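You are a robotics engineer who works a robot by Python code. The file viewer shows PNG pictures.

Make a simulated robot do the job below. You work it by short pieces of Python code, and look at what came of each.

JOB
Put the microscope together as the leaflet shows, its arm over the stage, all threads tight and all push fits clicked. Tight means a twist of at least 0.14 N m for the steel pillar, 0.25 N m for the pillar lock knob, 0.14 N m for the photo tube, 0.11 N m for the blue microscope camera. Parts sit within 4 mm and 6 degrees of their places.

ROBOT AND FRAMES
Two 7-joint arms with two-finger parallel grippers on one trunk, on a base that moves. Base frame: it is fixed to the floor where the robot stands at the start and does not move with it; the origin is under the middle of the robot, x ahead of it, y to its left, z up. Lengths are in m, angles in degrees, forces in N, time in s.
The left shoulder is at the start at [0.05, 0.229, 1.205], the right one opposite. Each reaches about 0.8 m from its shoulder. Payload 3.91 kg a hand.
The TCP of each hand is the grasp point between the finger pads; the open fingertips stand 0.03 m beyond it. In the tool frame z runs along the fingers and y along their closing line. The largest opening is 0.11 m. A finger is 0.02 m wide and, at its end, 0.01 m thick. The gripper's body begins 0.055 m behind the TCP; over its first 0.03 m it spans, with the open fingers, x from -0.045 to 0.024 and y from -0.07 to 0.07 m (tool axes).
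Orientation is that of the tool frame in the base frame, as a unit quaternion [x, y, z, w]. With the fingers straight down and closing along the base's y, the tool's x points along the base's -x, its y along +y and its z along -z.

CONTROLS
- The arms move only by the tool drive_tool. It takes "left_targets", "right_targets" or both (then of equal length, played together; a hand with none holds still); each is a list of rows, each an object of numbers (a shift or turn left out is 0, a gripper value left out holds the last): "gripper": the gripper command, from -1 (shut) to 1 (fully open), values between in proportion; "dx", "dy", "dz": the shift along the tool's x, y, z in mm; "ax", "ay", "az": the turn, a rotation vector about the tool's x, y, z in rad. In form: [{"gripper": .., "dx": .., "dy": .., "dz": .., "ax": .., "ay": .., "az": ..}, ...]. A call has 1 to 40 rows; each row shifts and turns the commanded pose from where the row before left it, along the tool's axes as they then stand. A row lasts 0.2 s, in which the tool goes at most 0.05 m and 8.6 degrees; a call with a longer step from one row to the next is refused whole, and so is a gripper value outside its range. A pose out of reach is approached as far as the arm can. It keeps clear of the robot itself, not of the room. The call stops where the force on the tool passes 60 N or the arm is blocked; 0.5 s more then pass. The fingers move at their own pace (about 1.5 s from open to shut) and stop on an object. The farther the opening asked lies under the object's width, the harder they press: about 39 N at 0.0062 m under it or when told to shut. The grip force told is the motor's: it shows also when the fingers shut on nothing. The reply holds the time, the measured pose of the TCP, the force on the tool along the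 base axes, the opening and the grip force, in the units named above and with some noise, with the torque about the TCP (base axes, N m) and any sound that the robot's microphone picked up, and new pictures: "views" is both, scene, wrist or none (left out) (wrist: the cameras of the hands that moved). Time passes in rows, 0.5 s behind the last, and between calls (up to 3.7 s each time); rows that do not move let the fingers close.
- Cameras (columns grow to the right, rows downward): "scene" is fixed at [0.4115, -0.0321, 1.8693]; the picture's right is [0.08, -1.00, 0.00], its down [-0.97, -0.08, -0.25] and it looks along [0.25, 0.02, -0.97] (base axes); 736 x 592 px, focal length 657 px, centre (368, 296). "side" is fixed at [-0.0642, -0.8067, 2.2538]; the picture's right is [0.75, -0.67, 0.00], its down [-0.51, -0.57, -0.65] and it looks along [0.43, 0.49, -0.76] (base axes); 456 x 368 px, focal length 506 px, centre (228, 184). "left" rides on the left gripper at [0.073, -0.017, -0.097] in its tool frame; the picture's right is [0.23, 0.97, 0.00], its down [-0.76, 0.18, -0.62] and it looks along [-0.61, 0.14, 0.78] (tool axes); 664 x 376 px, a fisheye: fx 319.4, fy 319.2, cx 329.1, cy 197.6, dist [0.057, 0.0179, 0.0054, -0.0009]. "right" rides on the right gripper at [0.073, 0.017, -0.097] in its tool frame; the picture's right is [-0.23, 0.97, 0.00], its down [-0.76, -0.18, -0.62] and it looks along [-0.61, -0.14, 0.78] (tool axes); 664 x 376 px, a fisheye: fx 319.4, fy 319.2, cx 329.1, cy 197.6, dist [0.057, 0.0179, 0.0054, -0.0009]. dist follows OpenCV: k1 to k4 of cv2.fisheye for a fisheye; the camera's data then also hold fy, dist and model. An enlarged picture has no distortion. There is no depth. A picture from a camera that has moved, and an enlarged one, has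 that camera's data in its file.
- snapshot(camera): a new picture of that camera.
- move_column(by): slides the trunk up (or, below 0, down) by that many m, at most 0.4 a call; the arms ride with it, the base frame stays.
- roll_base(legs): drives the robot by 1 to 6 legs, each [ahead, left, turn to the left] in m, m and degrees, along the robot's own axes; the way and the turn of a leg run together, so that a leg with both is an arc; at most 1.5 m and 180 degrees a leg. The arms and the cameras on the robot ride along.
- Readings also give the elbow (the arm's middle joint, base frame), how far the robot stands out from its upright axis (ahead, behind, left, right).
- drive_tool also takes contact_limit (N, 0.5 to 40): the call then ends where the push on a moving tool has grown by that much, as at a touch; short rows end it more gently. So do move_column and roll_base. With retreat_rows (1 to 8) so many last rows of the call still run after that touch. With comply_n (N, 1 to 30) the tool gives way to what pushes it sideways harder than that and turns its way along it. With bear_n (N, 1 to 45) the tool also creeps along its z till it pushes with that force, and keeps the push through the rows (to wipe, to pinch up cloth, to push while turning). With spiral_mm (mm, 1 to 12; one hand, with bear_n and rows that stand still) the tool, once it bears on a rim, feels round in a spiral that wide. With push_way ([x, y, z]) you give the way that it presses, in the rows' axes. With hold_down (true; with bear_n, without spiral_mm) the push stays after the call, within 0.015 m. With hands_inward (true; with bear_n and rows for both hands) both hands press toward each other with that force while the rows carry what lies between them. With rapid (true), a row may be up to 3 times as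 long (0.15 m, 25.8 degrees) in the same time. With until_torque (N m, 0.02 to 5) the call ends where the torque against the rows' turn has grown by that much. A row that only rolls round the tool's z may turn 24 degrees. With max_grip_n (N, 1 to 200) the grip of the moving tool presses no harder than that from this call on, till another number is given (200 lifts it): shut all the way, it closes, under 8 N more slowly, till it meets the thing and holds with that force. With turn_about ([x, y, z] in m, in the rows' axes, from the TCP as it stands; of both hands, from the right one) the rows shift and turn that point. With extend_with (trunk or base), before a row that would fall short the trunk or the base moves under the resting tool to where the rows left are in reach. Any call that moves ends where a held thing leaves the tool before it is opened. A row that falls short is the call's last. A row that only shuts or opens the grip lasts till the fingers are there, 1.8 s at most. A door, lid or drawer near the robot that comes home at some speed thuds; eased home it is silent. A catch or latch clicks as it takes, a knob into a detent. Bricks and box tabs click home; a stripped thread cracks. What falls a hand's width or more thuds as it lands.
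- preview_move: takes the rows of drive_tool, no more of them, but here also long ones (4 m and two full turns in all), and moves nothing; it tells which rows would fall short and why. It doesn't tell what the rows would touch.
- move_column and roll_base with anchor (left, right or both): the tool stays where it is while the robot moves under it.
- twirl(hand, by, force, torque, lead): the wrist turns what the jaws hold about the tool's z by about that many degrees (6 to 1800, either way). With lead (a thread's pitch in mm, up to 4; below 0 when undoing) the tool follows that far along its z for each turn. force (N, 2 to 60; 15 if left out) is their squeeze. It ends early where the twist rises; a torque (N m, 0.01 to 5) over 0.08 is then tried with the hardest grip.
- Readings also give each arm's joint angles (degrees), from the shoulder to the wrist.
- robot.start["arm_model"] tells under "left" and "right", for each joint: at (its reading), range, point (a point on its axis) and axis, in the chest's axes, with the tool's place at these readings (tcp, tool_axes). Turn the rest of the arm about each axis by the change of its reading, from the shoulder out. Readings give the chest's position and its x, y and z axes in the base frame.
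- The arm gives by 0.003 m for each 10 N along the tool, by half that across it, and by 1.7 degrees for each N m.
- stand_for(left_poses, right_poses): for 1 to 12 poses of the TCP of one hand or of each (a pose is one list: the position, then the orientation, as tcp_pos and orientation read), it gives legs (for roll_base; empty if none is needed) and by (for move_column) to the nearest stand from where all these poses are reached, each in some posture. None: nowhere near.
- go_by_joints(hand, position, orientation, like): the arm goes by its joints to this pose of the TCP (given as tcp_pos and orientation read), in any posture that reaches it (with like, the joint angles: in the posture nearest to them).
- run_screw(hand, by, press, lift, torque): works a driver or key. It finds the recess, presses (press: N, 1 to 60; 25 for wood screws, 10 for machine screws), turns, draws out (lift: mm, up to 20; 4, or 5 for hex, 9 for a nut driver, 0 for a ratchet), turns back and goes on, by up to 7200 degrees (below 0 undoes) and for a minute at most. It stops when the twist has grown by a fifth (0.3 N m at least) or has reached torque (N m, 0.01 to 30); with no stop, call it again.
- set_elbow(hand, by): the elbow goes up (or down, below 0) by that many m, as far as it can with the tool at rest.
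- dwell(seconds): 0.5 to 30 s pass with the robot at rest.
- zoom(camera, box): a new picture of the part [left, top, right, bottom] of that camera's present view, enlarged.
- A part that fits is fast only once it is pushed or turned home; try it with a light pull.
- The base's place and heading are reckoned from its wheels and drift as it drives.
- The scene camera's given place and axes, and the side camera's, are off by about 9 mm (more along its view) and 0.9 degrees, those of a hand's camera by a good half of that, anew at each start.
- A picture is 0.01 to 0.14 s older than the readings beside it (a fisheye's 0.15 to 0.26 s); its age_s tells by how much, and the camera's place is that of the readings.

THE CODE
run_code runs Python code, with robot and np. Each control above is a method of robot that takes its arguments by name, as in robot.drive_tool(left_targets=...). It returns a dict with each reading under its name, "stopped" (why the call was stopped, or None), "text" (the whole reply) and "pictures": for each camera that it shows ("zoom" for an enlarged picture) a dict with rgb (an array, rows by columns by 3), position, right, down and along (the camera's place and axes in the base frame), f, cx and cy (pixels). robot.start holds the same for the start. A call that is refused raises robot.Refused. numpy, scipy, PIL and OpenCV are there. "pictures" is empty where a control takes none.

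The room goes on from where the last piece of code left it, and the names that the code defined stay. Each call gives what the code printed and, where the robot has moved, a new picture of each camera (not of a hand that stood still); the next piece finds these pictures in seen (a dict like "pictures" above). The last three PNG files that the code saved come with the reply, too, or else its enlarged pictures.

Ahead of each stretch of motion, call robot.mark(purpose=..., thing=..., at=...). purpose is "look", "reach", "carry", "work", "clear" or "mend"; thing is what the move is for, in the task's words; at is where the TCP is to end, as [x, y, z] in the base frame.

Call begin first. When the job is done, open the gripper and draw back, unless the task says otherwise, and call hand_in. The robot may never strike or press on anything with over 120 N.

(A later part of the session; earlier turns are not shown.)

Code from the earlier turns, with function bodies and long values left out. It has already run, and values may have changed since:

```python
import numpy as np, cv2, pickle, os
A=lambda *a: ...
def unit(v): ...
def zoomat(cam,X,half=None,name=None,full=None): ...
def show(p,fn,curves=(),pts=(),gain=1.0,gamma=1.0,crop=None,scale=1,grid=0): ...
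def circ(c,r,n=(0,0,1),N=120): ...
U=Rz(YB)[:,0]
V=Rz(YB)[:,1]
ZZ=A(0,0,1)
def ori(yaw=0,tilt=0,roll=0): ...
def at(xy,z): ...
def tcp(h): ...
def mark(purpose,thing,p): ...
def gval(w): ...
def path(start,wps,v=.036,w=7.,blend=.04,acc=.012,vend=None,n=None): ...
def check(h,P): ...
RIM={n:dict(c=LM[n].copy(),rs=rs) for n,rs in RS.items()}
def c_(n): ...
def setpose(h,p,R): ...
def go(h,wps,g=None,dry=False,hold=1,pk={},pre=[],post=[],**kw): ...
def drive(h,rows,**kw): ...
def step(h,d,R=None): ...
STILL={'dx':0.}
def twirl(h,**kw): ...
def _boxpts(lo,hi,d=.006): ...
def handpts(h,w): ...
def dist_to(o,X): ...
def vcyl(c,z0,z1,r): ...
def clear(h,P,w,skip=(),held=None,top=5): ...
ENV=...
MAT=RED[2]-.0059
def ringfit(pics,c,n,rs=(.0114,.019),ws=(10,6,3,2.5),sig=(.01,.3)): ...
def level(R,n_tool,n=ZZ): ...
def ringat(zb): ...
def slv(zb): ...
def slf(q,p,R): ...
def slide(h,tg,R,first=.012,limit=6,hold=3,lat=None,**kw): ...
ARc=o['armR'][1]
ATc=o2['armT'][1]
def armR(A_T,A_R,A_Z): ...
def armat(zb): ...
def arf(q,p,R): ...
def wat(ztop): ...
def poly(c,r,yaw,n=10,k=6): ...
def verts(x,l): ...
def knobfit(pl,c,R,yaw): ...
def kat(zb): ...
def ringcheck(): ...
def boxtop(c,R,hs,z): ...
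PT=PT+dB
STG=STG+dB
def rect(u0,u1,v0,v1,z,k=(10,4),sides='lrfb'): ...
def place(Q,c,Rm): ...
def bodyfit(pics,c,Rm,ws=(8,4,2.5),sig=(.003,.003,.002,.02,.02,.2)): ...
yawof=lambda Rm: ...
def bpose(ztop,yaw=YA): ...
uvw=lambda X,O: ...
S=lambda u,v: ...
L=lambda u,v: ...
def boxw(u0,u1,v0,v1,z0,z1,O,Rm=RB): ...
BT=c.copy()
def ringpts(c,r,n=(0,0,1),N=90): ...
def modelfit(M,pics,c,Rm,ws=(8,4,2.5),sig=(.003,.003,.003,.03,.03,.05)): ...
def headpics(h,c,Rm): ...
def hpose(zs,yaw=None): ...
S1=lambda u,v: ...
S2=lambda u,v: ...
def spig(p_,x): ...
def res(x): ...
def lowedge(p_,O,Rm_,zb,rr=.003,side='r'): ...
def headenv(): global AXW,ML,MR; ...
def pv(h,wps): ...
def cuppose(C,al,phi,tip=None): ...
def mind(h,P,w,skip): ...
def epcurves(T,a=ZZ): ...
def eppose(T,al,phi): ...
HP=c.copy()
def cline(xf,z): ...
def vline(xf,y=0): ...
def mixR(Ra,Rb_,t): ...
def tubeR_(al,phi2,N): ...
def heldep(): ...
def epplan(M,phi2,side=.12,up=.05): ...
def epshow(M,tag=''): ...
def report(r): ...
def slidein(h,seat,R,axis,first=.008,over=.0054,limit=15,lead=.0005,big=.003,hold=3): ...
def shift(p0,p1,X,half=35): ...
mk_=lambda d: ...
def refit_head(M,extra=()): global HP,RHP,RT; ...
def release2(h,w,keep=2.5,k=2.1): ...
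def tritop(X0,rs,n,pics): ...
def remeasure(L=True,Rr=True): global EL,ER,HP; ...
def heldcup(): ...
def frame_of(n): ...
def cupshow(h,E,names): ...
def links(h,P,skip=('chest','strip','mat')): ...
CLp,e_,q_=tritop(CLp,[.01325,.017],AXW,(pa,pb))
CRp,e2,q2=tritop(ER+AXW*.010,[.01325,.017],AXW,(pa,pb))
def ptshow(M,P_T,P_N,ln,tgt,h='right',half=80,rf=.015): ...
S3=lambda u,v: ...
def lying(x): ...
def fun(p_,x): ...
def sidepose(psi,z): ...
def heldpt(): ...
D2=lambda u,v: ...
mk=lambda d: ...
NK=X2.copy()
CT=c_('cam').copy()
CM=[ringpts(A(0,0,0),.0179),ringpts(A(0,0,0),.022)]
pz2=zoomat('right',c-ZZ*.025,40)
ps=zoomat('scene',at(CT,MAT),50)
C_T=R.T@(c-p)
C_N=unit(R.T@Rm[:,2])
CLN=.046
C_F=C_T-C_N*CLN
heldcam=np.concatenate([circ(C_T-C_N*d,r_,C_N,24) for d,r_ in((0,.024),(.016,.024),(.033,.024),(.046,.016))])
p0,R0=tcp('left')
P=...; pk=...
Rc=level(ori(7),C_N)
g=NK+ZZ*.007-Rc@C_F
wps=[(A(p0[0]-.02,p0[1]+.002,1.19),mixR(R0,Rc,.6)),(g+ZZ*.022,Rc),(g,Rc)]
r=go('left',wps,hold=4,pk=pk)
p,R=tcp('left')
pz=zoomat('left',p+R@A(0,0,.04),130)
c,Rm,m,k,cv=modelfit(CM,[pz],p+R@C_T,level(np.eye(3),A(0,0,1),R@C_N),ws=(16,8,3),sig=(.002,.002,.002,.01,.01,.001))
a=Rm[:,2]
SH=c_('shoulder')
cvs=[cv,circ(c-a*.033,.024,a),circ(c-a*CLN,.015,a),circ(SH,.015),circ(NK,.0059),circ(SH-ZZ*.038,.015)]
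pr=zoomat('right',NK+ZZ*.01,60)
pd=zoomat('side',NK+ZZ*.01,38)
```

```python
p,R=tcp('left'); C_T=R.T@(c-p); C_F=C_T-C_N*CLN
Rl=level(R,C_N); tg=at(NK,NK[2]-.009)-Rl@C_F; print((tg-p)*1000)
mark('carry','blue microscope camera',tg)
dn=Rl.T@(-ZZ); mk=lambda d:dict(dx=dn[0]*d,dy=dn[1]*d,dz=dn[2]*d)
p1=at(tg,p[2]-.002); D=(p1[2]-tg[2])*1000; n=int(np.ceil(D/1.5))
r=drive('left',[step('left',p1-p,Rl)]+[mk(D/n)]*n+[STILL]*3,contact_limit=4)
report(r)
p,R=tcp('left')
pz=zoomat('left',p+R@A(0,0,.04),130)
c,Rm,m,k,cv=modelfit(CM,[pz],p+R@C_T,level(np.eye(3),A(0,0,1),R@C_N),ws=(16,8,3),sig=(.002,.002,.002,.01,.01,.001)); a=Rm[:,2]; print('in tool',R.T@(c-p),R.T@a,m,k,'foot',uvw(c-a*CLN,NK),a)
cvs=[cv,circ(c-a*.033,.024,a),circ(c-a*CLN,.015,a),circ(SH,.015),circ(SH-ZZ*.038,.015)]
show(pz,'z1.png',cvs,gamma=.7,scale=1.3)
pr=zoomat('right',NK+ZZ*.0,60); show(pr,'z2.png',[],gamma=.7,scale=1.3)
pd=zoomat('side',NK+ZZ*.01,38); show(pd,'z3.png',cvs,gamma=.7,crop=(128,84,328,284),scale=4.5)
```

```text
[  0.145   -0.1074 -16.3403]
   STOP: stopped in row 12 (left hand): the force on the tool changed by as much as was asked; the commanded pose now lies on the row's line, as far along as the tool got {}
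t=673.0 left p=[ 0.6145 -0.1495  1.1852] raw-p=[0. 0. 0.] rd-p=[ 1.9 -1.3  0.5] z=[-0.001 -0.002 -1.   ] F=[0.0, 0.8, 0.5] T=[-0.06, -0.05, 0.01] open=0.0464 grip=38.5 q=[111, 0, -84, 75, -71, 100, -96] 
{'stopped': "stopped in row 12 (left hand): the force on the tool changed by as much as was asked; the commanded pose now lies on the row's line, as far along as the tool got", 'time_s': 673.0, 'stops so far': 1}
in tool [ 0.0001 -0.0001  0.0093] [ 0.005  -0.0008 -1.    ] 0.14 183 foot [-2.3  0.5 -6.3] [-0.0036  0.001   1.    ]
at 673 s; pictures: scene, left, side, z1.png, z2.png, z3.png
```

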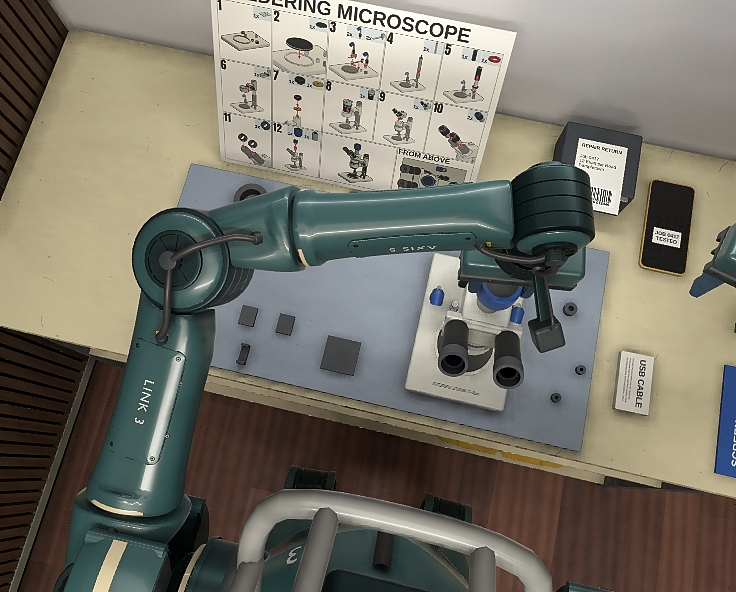

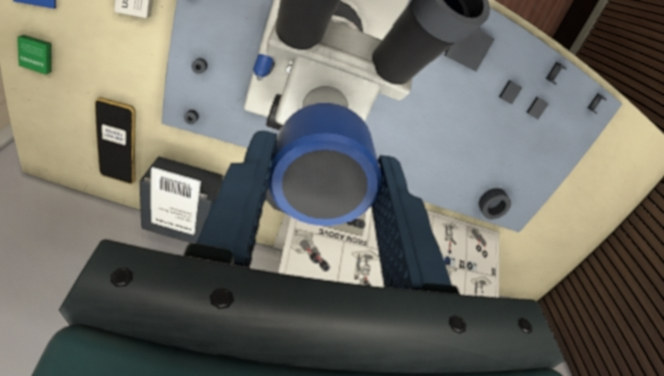

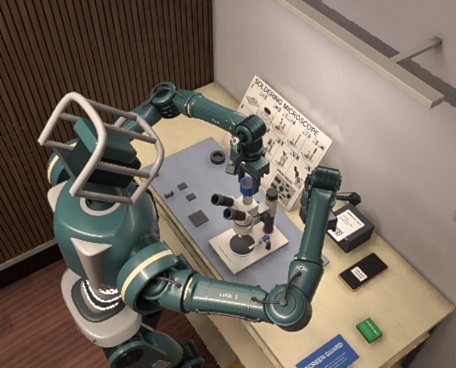

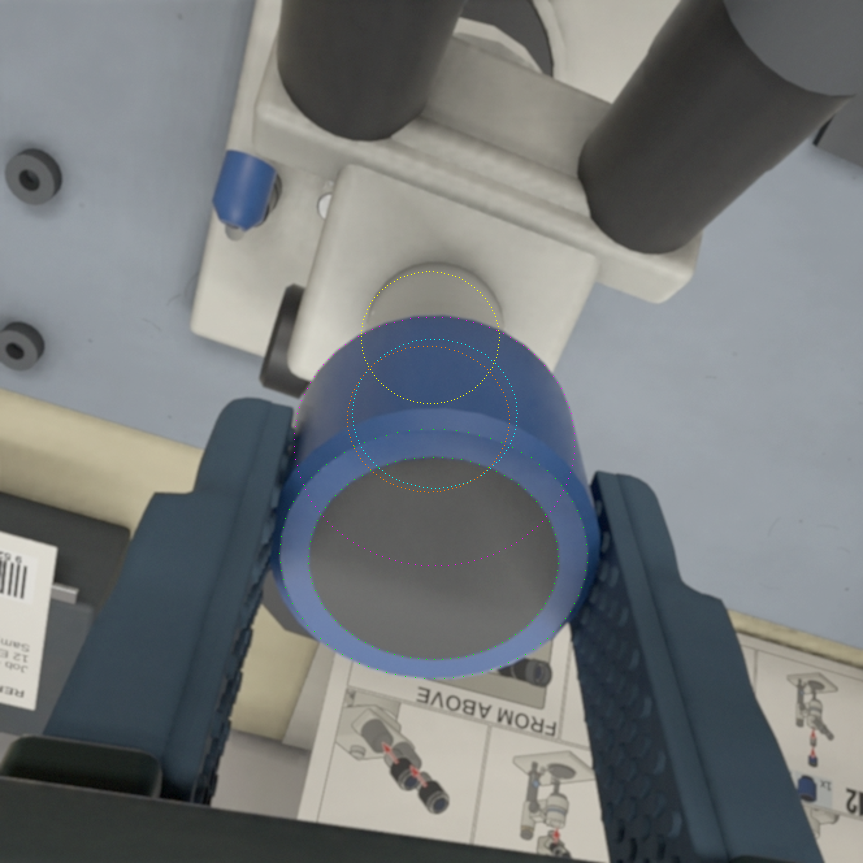

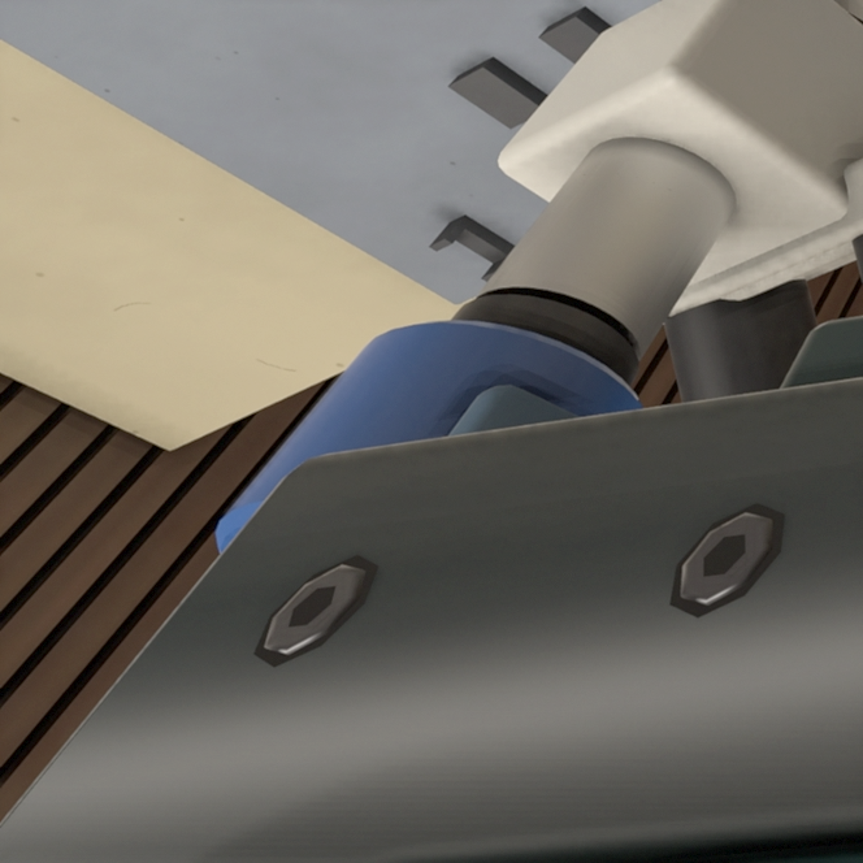

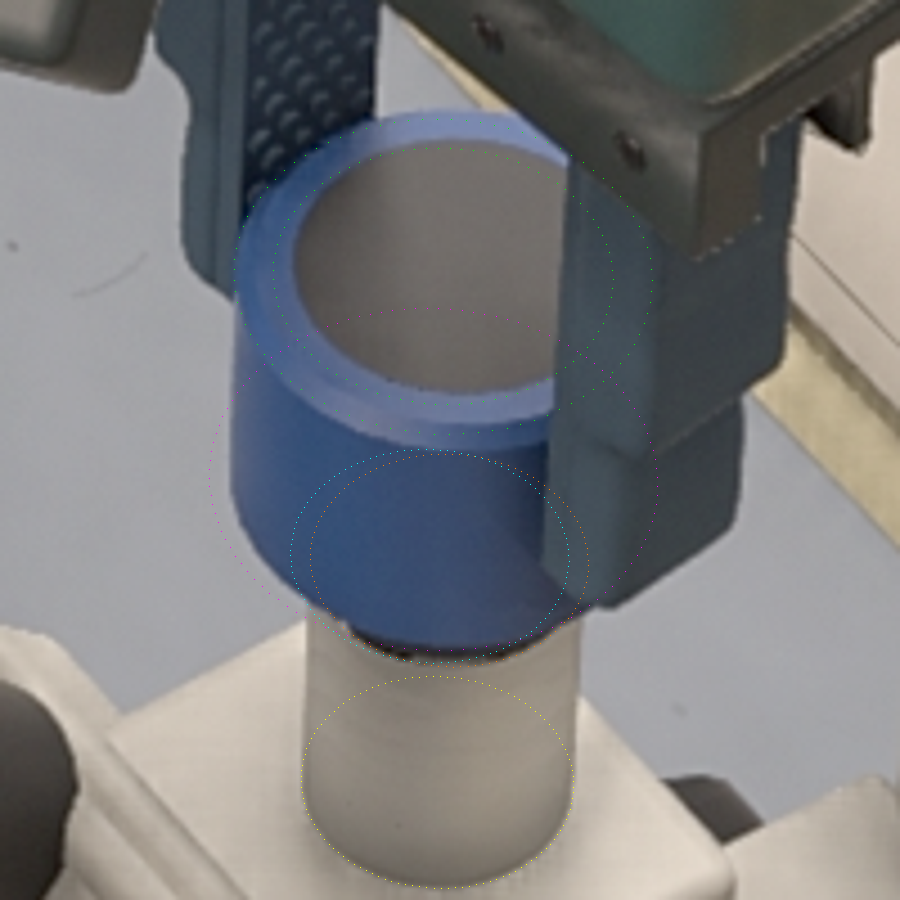

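```python
p,R=tcp('left'); p=at(NK,p[2]); setpose('left',p,R)
mark('work','blue microscope camera',p-ZZ*.002)
r=twirl('left',by=1800,force=20,torque=.17,lead=.9)
report(r); print([l for l in r['text'].split('\n') if not l.startswith(('left','right','chest','trunk','robot','stands'))])
p,R=tcp('left'); print(uvw(p,NK))
pz=zoomat('left',p+R@A(0,0,.04),130)
c,Rm,m,k,cv=modelfit(CM,[pz],p+R@C_T,level(np.eye(3),A(0,0,1),R@C_N),ws=(16,8,3),sig=(.002,.002,.002,.01,.01,.001)); a=Rm[:,2]; print('in tool',R.T@(c-p),R.T@a,m,k,'foot',uvw(c-a*CLN,NK),a)
cvs=[cv,circ(c-a*.033,.024,a),circ(c-a*CLN,.015,a),circ(SH,.015),circ(SH-ZZ*.038,.015)]
show(pz,'z1.png',cvs,gamma=.7,scale=1.3)
pr=zoomat('right',NK+ZZ*.0,60); show(pr,'z2.png',[],gamma=.7,scale=1.3)
pd=zoomat('side',NK+ZZ*.01,38); show(pd,'z3.png',cvs,gamma=.7,crop=(128,84,328,284),scale=4.5)
```

```text
STOP: None {'fingers rolled': 950.0, 'strokes': 6}
t=731.5 left p=[ 0.6162 -0.1492  1.183 ] raw-p=[-0.  0.  0.] rd-p=[-0.7 -0.7  0. ] z=[ 0.017  0.005 -1.   ] F=[0.2, -0.2, -0.5] T=[-0.04, 0.0, 0.0] open=0.0709 grip=0.1 q=[102, -1, -74, 76, -82, 108, -144] {'mean force': [0.03, 0.05, 0.02]}
{'stopped': None, 'time_s': 731.5, 'stops so far': 1, 'fingers rolled': 950.0, 'strokes': 6}
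['time_s: 731.5', 'stops so far: 1', 'fingers rolled: 950.0', 'strokes: 6']
[-0.7  1.2 46.8]
in tool [ 0.0002 -0.      0.0086] [-0.0005  0.0159 -0.9999] 0.18 181 foot [-0.5  1.2 -7.8] [-0.0045  0.0043  1.    ]
at 731 s; pictures: scene, left, side, z1.png, z2.png, z3.png
```

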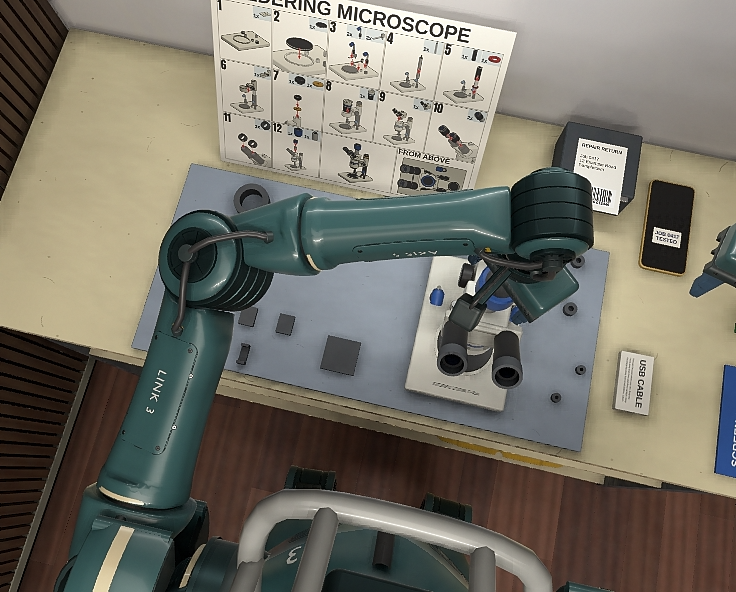

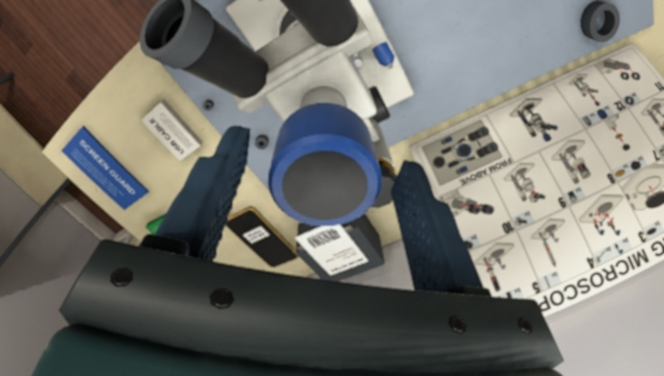

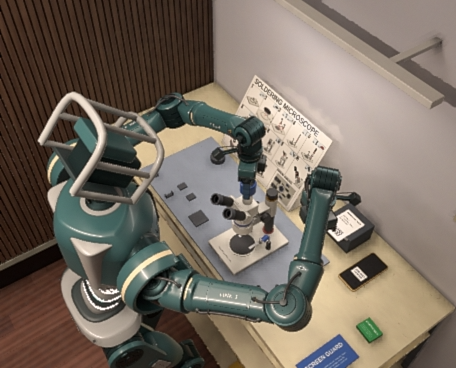

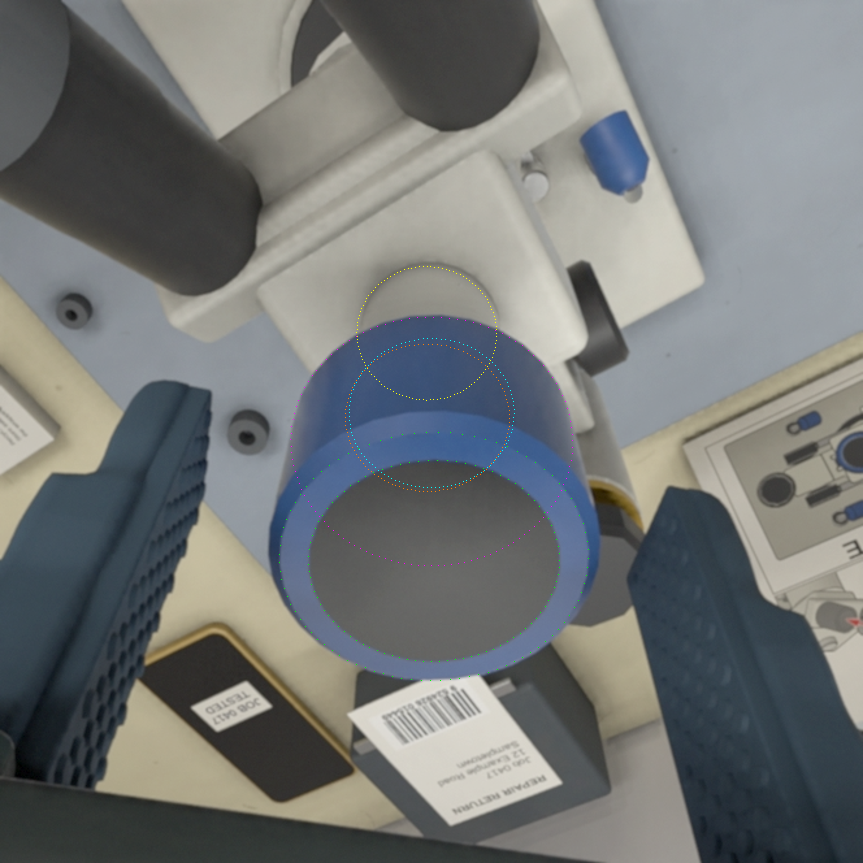

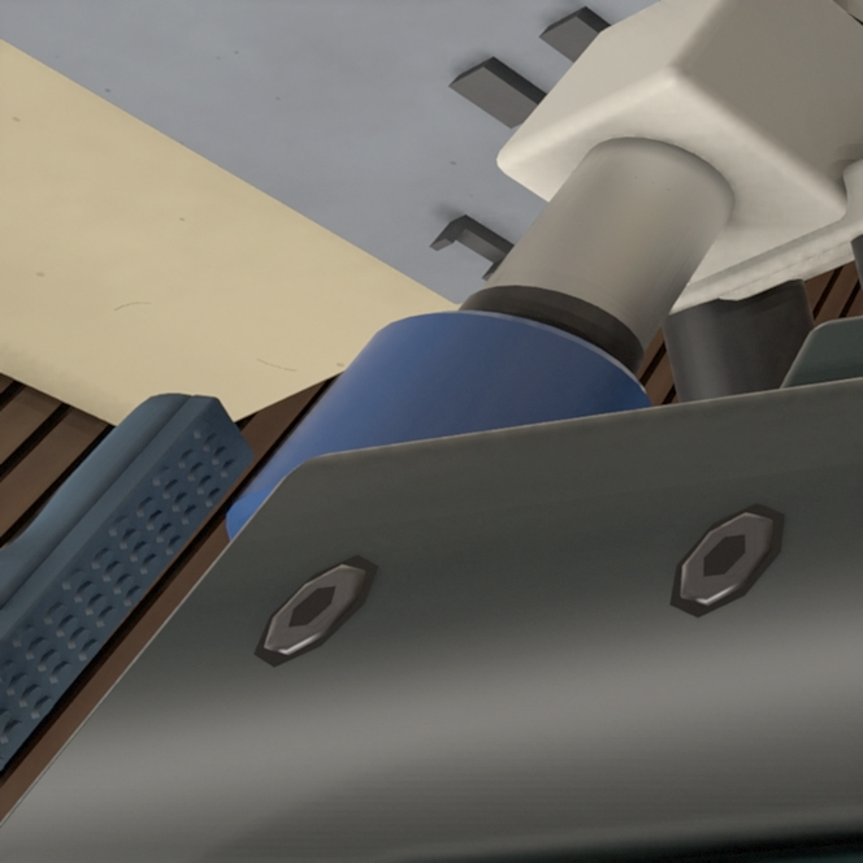

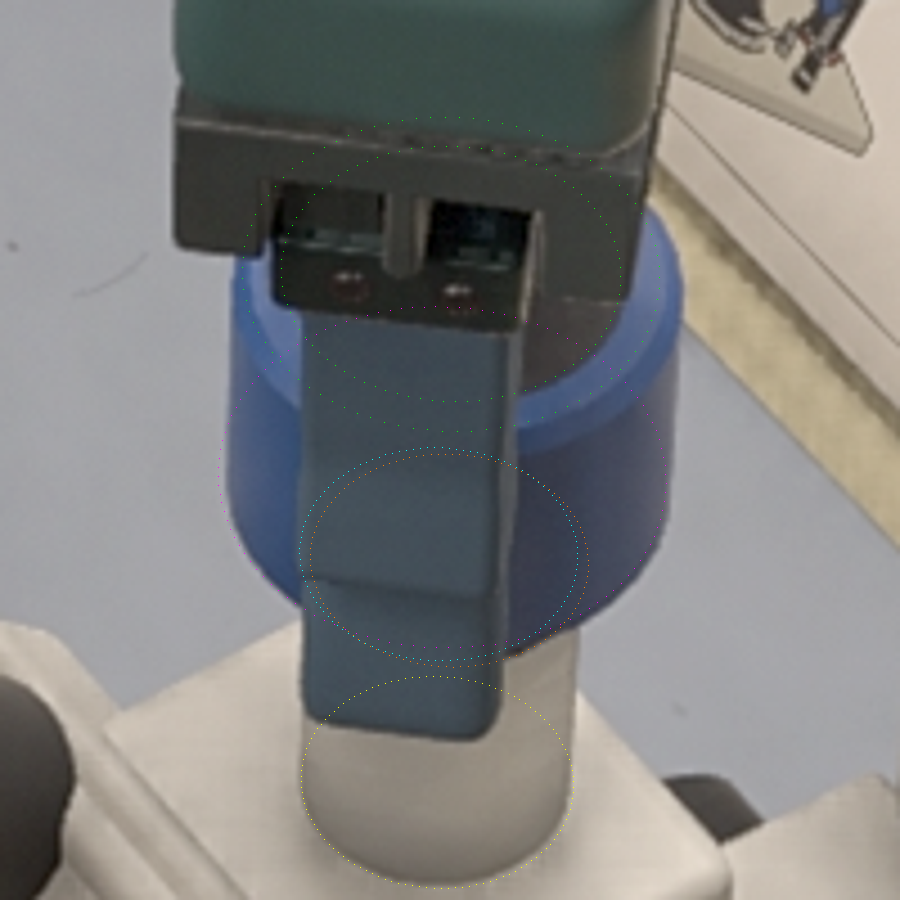

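```python
mark('work','blue microscope camera',tcp('left')[0])
r=twirl('left',by=720,force=20,torque=.17,lead=.9)
report(r); print([l for l in r['text'].split('\n') if not l.startswith(('left','right','chest','trunk','robot','stands'))])
p,R=tcp('left'); print(uvw(p,NK))
pz=zoomat('left',p+R@A(0,0,.04),130)
c,Rm,m,k,cv=modelfit(CM,[pz],p+R@C_T,level(np.eye(3),A(0,0,1),R@C_N),ws=(16,8,3),sig=(.002,.002,.002,.01,.01,.001)); a=Rm[:,2]; print('in tool',R.T@(c-p),R.T@a,m,k,'foot',uvw(c-a*CLN,NK),a)
cvs=[cv,circ(c-a*.033,.024,a),circ(c-a*CLN,.015,a),circ(SH,.015),circ(SH-ZZ*.038,.015)]
show(pz,'z1.png',cvs,gamma=.7,scale=1.3)
pr=zoomat('right',NK+ZZ*.0,60); show(pr,'z2.png',[],gamma=.7,scale=1.3)
pd=zoomat('side',NK+ZZ*.01,38); show(pd,'z3.png',cvs,gamma=.7,crop=(128,84,328,284),scale=4.5)
```

```text
STOP: the twist at the wrist rose to the torque asked for {'fingers rolled': 134.0, 'strokes': 3}
t=755.3 left p=[ 0.6144 -0.1502  1.1812] raw-p=[ 0. -0.  0.] rd-p=[0.9 0.5 0.4] z=[ 0.019  0.01  -1.   ] F=[0.6, 0.0, 1.0] T=[0.03, 0.01, 0.03] open=0.0712 grip=0.1 q=[106, -1, -78, 76, -78, 105, -44] {'mean force': [-0.2, 0.1, -0.02]}
{'stopped': 'the twist at the wrist rose to the torque asked for', 'time_s': 755.3, 'stops so far': 1, 'fingers rolled': 134.0, 'strokes': 3}
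['time_s: 755.3', 'stops so far: 1', 'fingers rolled: 134.0', 'strokes: 3', 'stopped: the twist at the wrist rose to the torque asked for']
[-2.4 -0.1 44.9]
in tool [-0.0007 -0.0001  0.0083] [-0.0183 -0.0046 -0.9998] 0.16 183 foot [-1.6  0.6 -9.3] [-0.0035  0.0007  1.    ]
at 755 s; pictures: scene, left, side, z1.png, z2.png, z3.png
```

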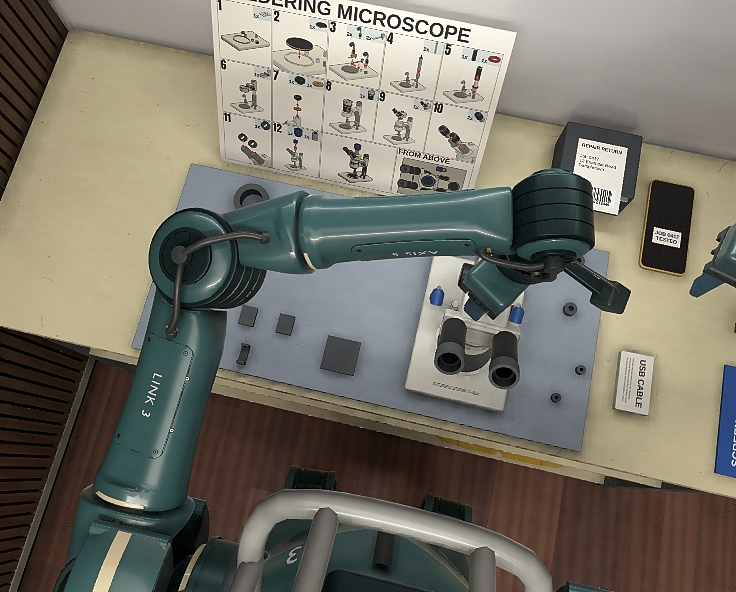

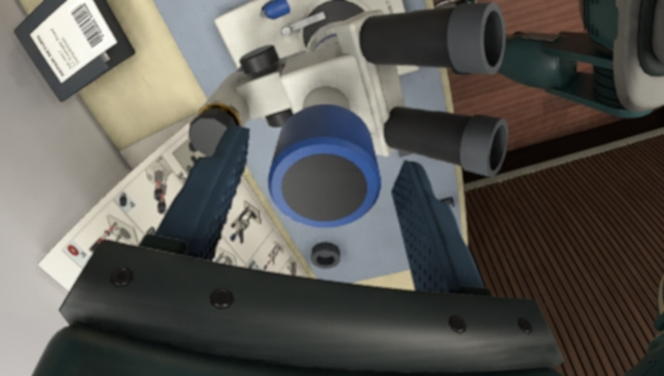

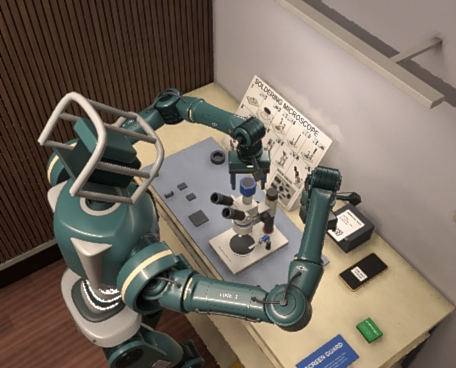

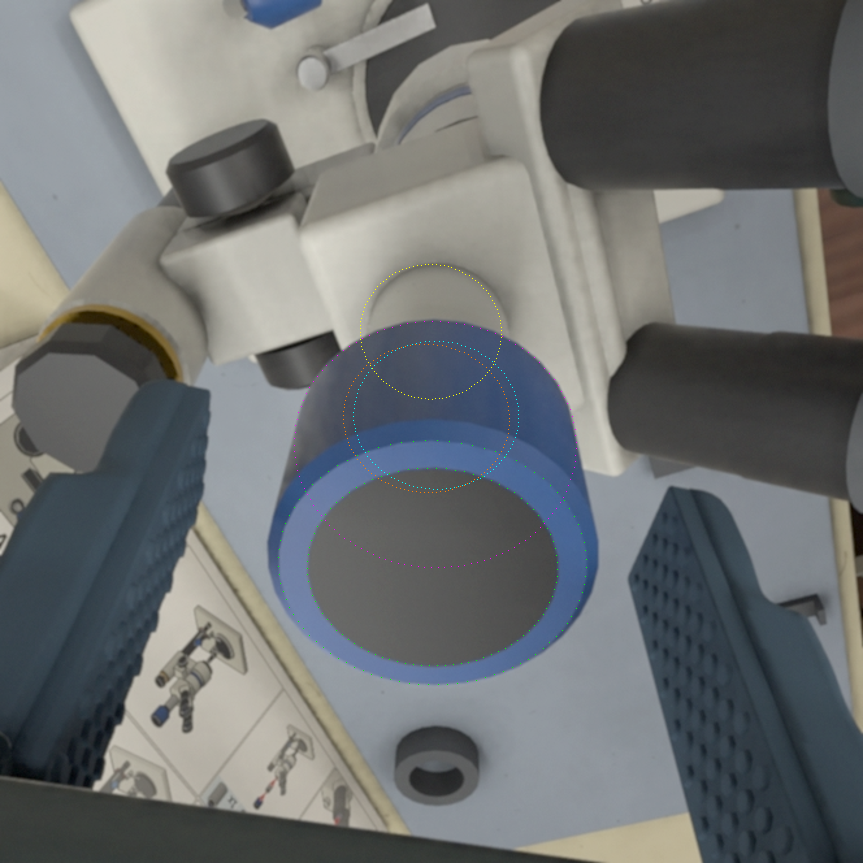

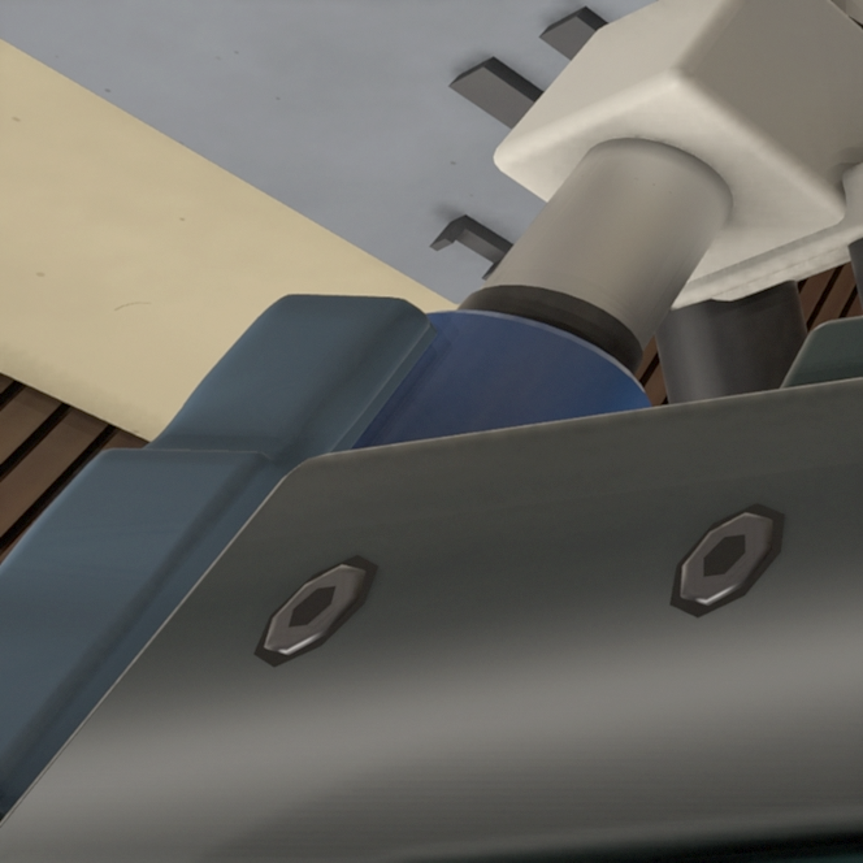

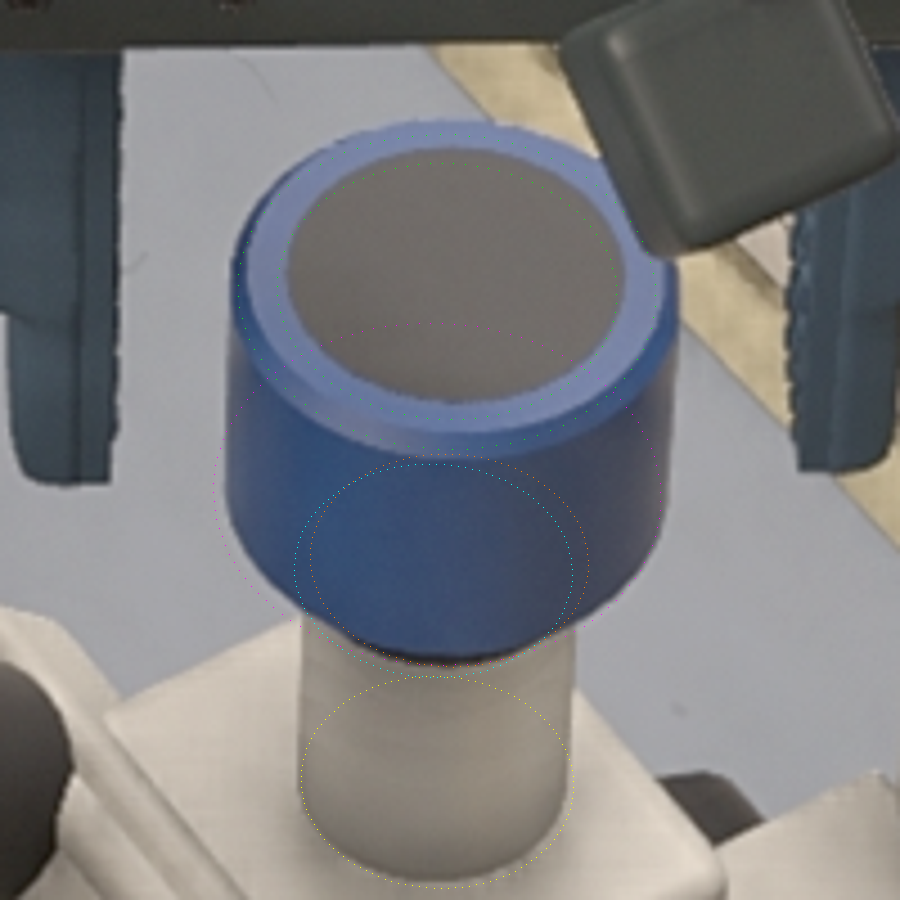

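```python
ps=zoomat('scene',(c_('CL')+c_('CR'))/2+U*.01,62); pd=zoomat('side',HP-U*.04,45)
NEW={}
for n_ in ('CL','CR'):
    x0=c_(n_)+V*.004
    Xc,e,q=tritop(x0,RIM[n_]['rs'],RIM[n_]['n'],(ps,pd)); Xc,e,q=tritop(Xc,RIM[n_]['rs'],RIM[n_]['n'],(ps,pd)); NEW[n_]=Xc; print(n_,uvw(Xc,c_(n_)),e,q,'rel pillar',uvw(Xc,PT))
d=NEW['CL']-NEW['CR']; print('yaw',np.degrees(np.arctan2(-d@U,d@V)),'mid rel pillar',uvw((NEW['CL']+NEW['CR'])/2,PT))
d=c_('CL')-c_('CR'); print('before: yaw',np.degrees(np.arctan2(-d@U,d@V)),'mid rel pillar',uvw((c_('CL')+c_('CR'))/2,PT))
d=CLp-CRp; print('first: yaw',np.degrees(np.arctan2(-d@U,d@V)),'mid rel pillar',uvw((CLp+CRp)/2,PT))
print('BT',uvw(BT,PT),'HP',uvw(HP,PT),'NK',uvw(NK,PT))
cvs=[circ(NEW[n_],r_,RIM[n_]['n']) for n_ in NEW for r_ in RIM[n_]['rs']]
show(ps,'z1.png',cvs,gamma=.7,scale=1.2); show(pd,'z2.png',cvs,gamma=.7,scale=1.8)
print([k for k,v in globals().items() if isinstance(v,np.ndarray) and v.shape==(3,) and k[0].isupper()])
print({k:(np.round(v['c'],4),v['rs']) for k,v in RIM.items()})
```

```text
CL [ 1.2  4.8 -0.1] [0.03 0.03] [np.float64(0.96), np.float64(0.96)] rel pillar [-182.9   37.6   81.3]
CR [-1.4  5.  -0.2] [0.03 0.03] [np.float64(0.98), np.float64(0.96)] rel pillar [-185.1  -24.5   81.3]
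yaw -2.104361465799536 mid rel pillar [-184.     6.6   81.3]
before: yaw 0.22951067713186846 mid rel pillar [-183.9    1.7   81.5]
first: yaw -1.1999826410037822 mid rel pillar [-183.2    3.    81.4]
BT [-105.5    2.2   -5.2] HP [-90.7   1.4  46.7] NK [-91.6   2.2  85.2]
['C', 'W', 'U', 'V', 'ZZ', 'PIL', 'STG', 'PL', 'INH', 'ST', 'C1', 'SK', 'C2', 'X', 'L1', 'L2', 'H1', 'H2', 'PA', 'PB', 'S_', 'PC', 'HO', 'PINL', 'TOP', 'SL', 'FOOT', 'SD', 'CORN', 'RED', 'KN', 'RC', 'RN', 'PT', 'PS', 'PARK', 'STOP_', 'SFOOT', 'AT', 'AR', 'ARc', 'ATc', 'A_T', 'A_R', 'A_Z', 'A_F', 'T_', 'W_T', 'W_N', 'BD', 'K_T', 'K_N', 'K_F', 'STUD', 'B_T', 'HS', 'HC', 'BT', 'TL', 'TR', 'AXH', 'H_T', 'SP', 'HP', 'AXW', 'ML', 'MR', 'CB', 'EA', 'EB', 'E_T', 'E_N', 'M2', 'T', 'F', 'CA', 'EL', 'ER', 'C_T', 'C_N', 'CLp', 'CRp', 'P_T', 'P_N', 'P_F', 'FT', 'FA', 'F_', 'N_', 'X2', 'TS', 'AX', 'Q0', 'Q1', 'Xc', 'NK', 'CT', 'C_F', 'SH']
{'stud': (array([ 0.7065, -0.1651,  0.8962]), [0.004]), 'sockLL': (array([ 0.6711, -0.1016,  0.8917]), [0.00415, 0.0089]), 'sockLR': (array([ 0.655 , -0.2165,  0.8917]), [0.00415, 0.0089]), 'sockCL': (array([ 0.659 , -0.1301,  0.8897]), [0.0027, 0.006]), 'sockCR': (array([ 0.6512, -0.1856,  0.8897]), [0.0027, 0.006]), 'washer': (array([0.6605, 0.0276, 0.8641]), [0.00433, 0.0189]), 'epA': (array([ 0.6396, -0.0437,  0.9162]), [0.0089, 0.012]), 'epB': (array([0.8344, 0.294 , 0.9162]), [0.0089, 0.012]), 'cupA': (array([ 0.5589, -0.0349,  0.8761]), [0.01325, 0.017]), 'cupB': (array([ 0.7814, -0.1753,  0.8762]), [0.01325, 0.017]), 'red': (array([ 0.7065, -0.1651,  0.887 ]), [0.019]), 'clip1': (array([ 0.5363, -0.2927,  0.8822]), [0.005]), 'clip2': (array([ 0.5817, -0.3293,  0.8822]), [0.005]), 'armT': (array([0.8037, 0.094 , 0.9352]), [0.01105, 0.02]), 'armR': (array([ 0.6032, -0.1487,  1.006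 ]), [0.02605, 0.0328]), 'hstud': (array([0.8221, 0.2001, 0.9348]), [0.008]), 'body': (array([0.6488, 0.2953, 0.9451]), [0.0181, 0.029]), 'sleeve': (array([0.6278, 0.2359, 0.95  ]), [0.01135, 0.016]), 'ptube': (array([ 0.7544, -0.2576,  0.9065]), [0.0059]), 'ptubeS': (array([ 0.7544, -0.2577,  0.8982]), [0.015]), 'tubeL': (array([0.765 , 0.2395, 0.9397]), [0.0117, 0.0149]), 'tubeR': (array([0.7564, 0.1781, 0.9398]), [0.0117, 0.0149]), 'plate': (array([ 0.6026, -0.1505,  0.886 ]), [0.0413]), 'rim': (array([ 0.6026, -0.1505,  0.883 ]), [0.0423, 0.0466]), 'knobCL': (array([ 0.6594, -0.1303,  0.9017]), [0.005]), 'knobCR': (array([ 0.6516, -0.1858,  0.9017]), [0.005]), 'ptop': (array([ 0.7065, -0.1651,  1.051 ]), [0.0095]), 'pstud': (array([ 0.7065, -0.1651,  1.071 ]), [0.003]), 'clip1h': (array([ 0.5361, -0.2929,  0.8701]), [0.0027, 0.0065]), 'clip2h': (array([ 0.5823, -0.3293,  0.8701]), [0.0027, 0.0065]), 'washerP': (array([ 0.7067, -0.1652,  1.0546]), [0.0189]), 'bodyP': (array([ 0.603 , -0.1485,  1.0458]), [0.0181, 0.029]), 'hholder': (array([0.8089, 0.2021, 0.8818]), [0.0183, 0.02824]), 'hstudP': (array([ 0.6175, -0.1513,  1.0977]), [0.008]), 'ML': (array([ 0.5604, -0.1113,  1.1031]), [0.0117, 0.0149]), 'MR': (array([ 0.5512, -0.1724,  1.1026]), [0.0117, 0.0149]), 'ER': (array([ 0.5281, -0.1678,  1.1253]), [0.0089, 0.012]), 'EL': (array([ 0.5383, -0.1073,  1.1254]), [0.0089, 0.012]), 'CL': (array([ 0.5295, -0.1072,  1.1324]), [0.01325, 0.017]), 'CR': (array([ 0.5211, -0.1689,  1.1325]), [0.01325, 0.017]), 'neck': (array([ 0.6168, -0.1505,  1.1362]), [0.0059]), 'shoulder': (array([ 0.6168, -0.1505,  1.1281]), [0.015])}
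at 755 s; pictures: z1.png, z2.png
```

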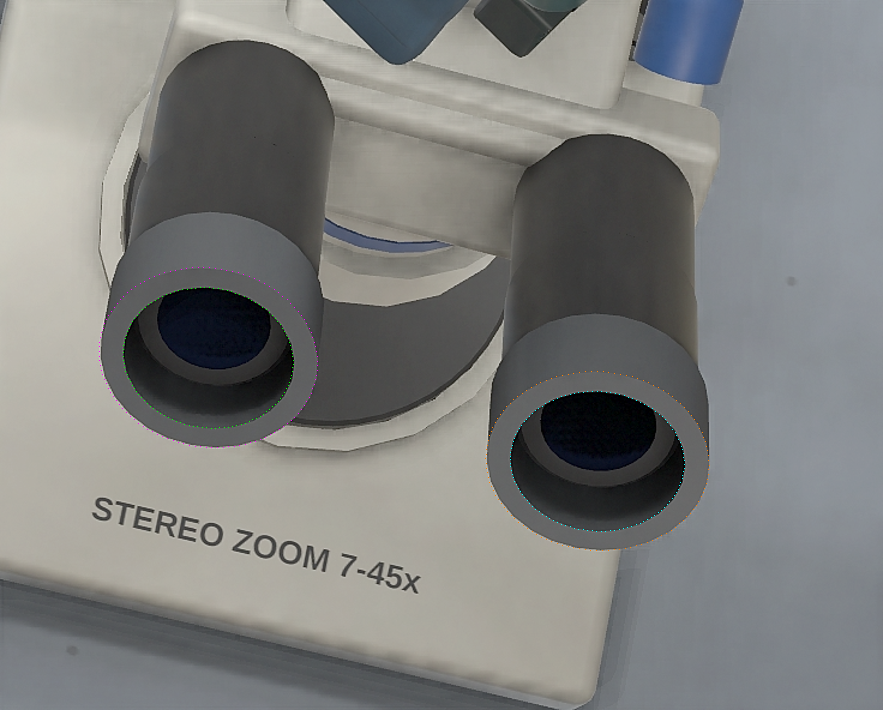

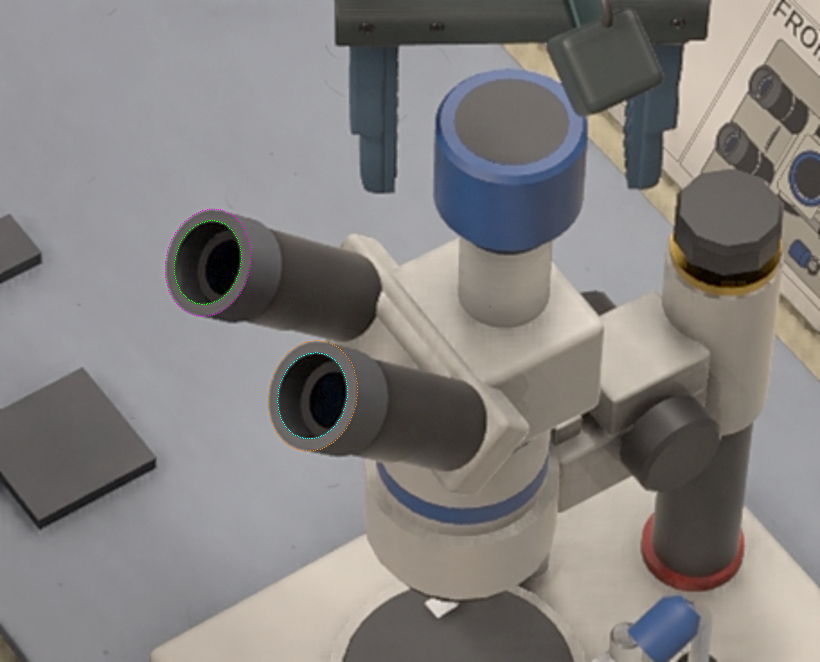

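```python
cand=[k for k,v in globals().items() if isinstance(v,dict) and len(v)>0 and all(isinstance(x,dict) and 'rgb' in x for x in v.values())]
print(cand)
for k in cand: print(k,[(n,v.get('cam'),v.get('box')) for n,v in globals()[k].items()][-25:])
for n in ('armT','armB','armK','armR','bodyP','tabs','head','headP','base'): print(n,ENV[n])
print(ATc,ARc,STG,PT, uvw(STG,PT), uvw(ARc,PT))
pd=zoomat('side',A(.64,-.155,.98),55); show(pd,'z1.png',[],gamma=.7,scale=2.2)
pl_=zoomat('left',A(.64,-.17,.98),95); show(pl_,'z2.png',[],gamma=.7,scale=1.4)
pr=zoomat('right',A(.64,-.16,.98),85); show(pr,'z3.png',[],gamma=.7,scale=1.4)
```

```text
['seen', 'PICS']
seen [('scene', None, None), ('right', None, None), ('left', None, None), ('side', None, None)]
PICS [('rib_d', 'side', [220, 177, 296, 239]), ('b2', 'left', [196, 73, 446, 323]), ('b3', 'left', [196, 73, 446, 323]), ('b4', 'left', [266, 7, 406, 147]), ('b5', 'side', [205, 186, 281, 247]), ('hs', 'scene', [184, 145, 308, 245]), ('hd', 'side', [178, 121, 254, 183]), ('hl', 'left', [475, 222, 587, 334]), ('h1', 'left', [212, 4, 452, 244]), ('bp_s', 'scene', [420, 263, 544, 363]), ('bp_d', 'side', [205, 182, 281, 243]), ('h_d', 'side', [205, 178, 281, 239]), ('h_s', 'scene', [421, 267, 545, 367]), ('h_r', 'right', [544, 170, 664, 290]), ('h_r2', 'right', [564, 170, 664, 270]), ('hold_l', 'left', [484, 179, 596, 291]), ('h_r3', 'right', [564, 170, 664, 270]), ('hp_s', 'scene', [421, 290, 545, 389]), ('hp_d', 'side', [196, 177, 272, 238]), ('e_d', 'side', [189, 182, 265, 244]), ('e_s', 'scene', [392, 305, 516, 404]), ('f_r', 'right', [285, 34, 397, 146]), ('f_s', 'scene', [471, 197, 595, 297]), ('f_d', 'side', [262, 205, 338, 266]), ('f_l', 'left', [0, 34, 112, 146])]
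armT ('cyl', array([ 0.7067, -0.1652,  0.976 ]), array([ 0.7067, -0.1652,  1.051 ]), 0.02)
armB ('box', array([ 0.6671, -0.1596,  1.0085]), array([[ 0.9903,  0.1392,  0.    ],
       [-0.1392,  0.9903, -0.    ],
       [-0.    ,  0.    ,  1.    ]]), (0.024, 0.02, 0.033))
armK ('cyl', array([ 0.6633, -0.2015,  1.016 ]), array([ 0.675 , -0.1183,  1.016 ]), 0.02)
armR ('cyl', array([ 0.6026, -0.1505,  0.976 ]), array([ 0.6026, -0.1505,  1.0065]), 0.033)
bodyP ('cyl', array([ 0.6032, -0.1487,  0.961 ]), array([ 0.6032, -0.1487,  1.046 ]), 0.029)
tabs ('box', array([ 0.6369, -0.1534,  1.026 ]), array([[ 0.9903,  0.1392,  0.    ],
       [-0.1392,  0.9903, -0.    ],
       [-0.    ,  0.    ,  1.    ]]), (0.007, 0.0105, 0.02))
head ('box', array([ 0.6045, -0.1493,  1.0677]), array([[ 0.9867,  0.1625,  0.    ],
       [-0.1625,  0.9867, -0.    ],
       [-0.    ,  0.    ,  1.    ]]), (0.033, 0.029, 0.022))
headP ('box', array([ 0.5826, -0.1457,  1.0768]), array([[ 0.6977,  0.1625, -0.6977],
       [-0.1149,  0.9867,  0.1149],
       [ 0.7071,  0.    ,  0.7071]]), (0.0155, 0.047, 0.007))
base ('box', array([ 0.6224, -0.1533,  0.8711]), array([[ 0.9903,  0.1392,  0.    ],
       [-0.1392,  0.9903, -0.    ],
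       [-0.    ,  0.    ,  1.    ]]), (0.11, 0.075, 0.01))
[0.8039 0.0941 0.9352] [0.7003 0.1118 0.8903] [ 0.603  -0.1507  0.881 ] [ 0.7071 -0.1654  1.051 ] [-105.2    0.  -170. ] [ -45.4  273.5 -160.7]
at 755 s; pictures: z1.png, z2.png, z3.png
```

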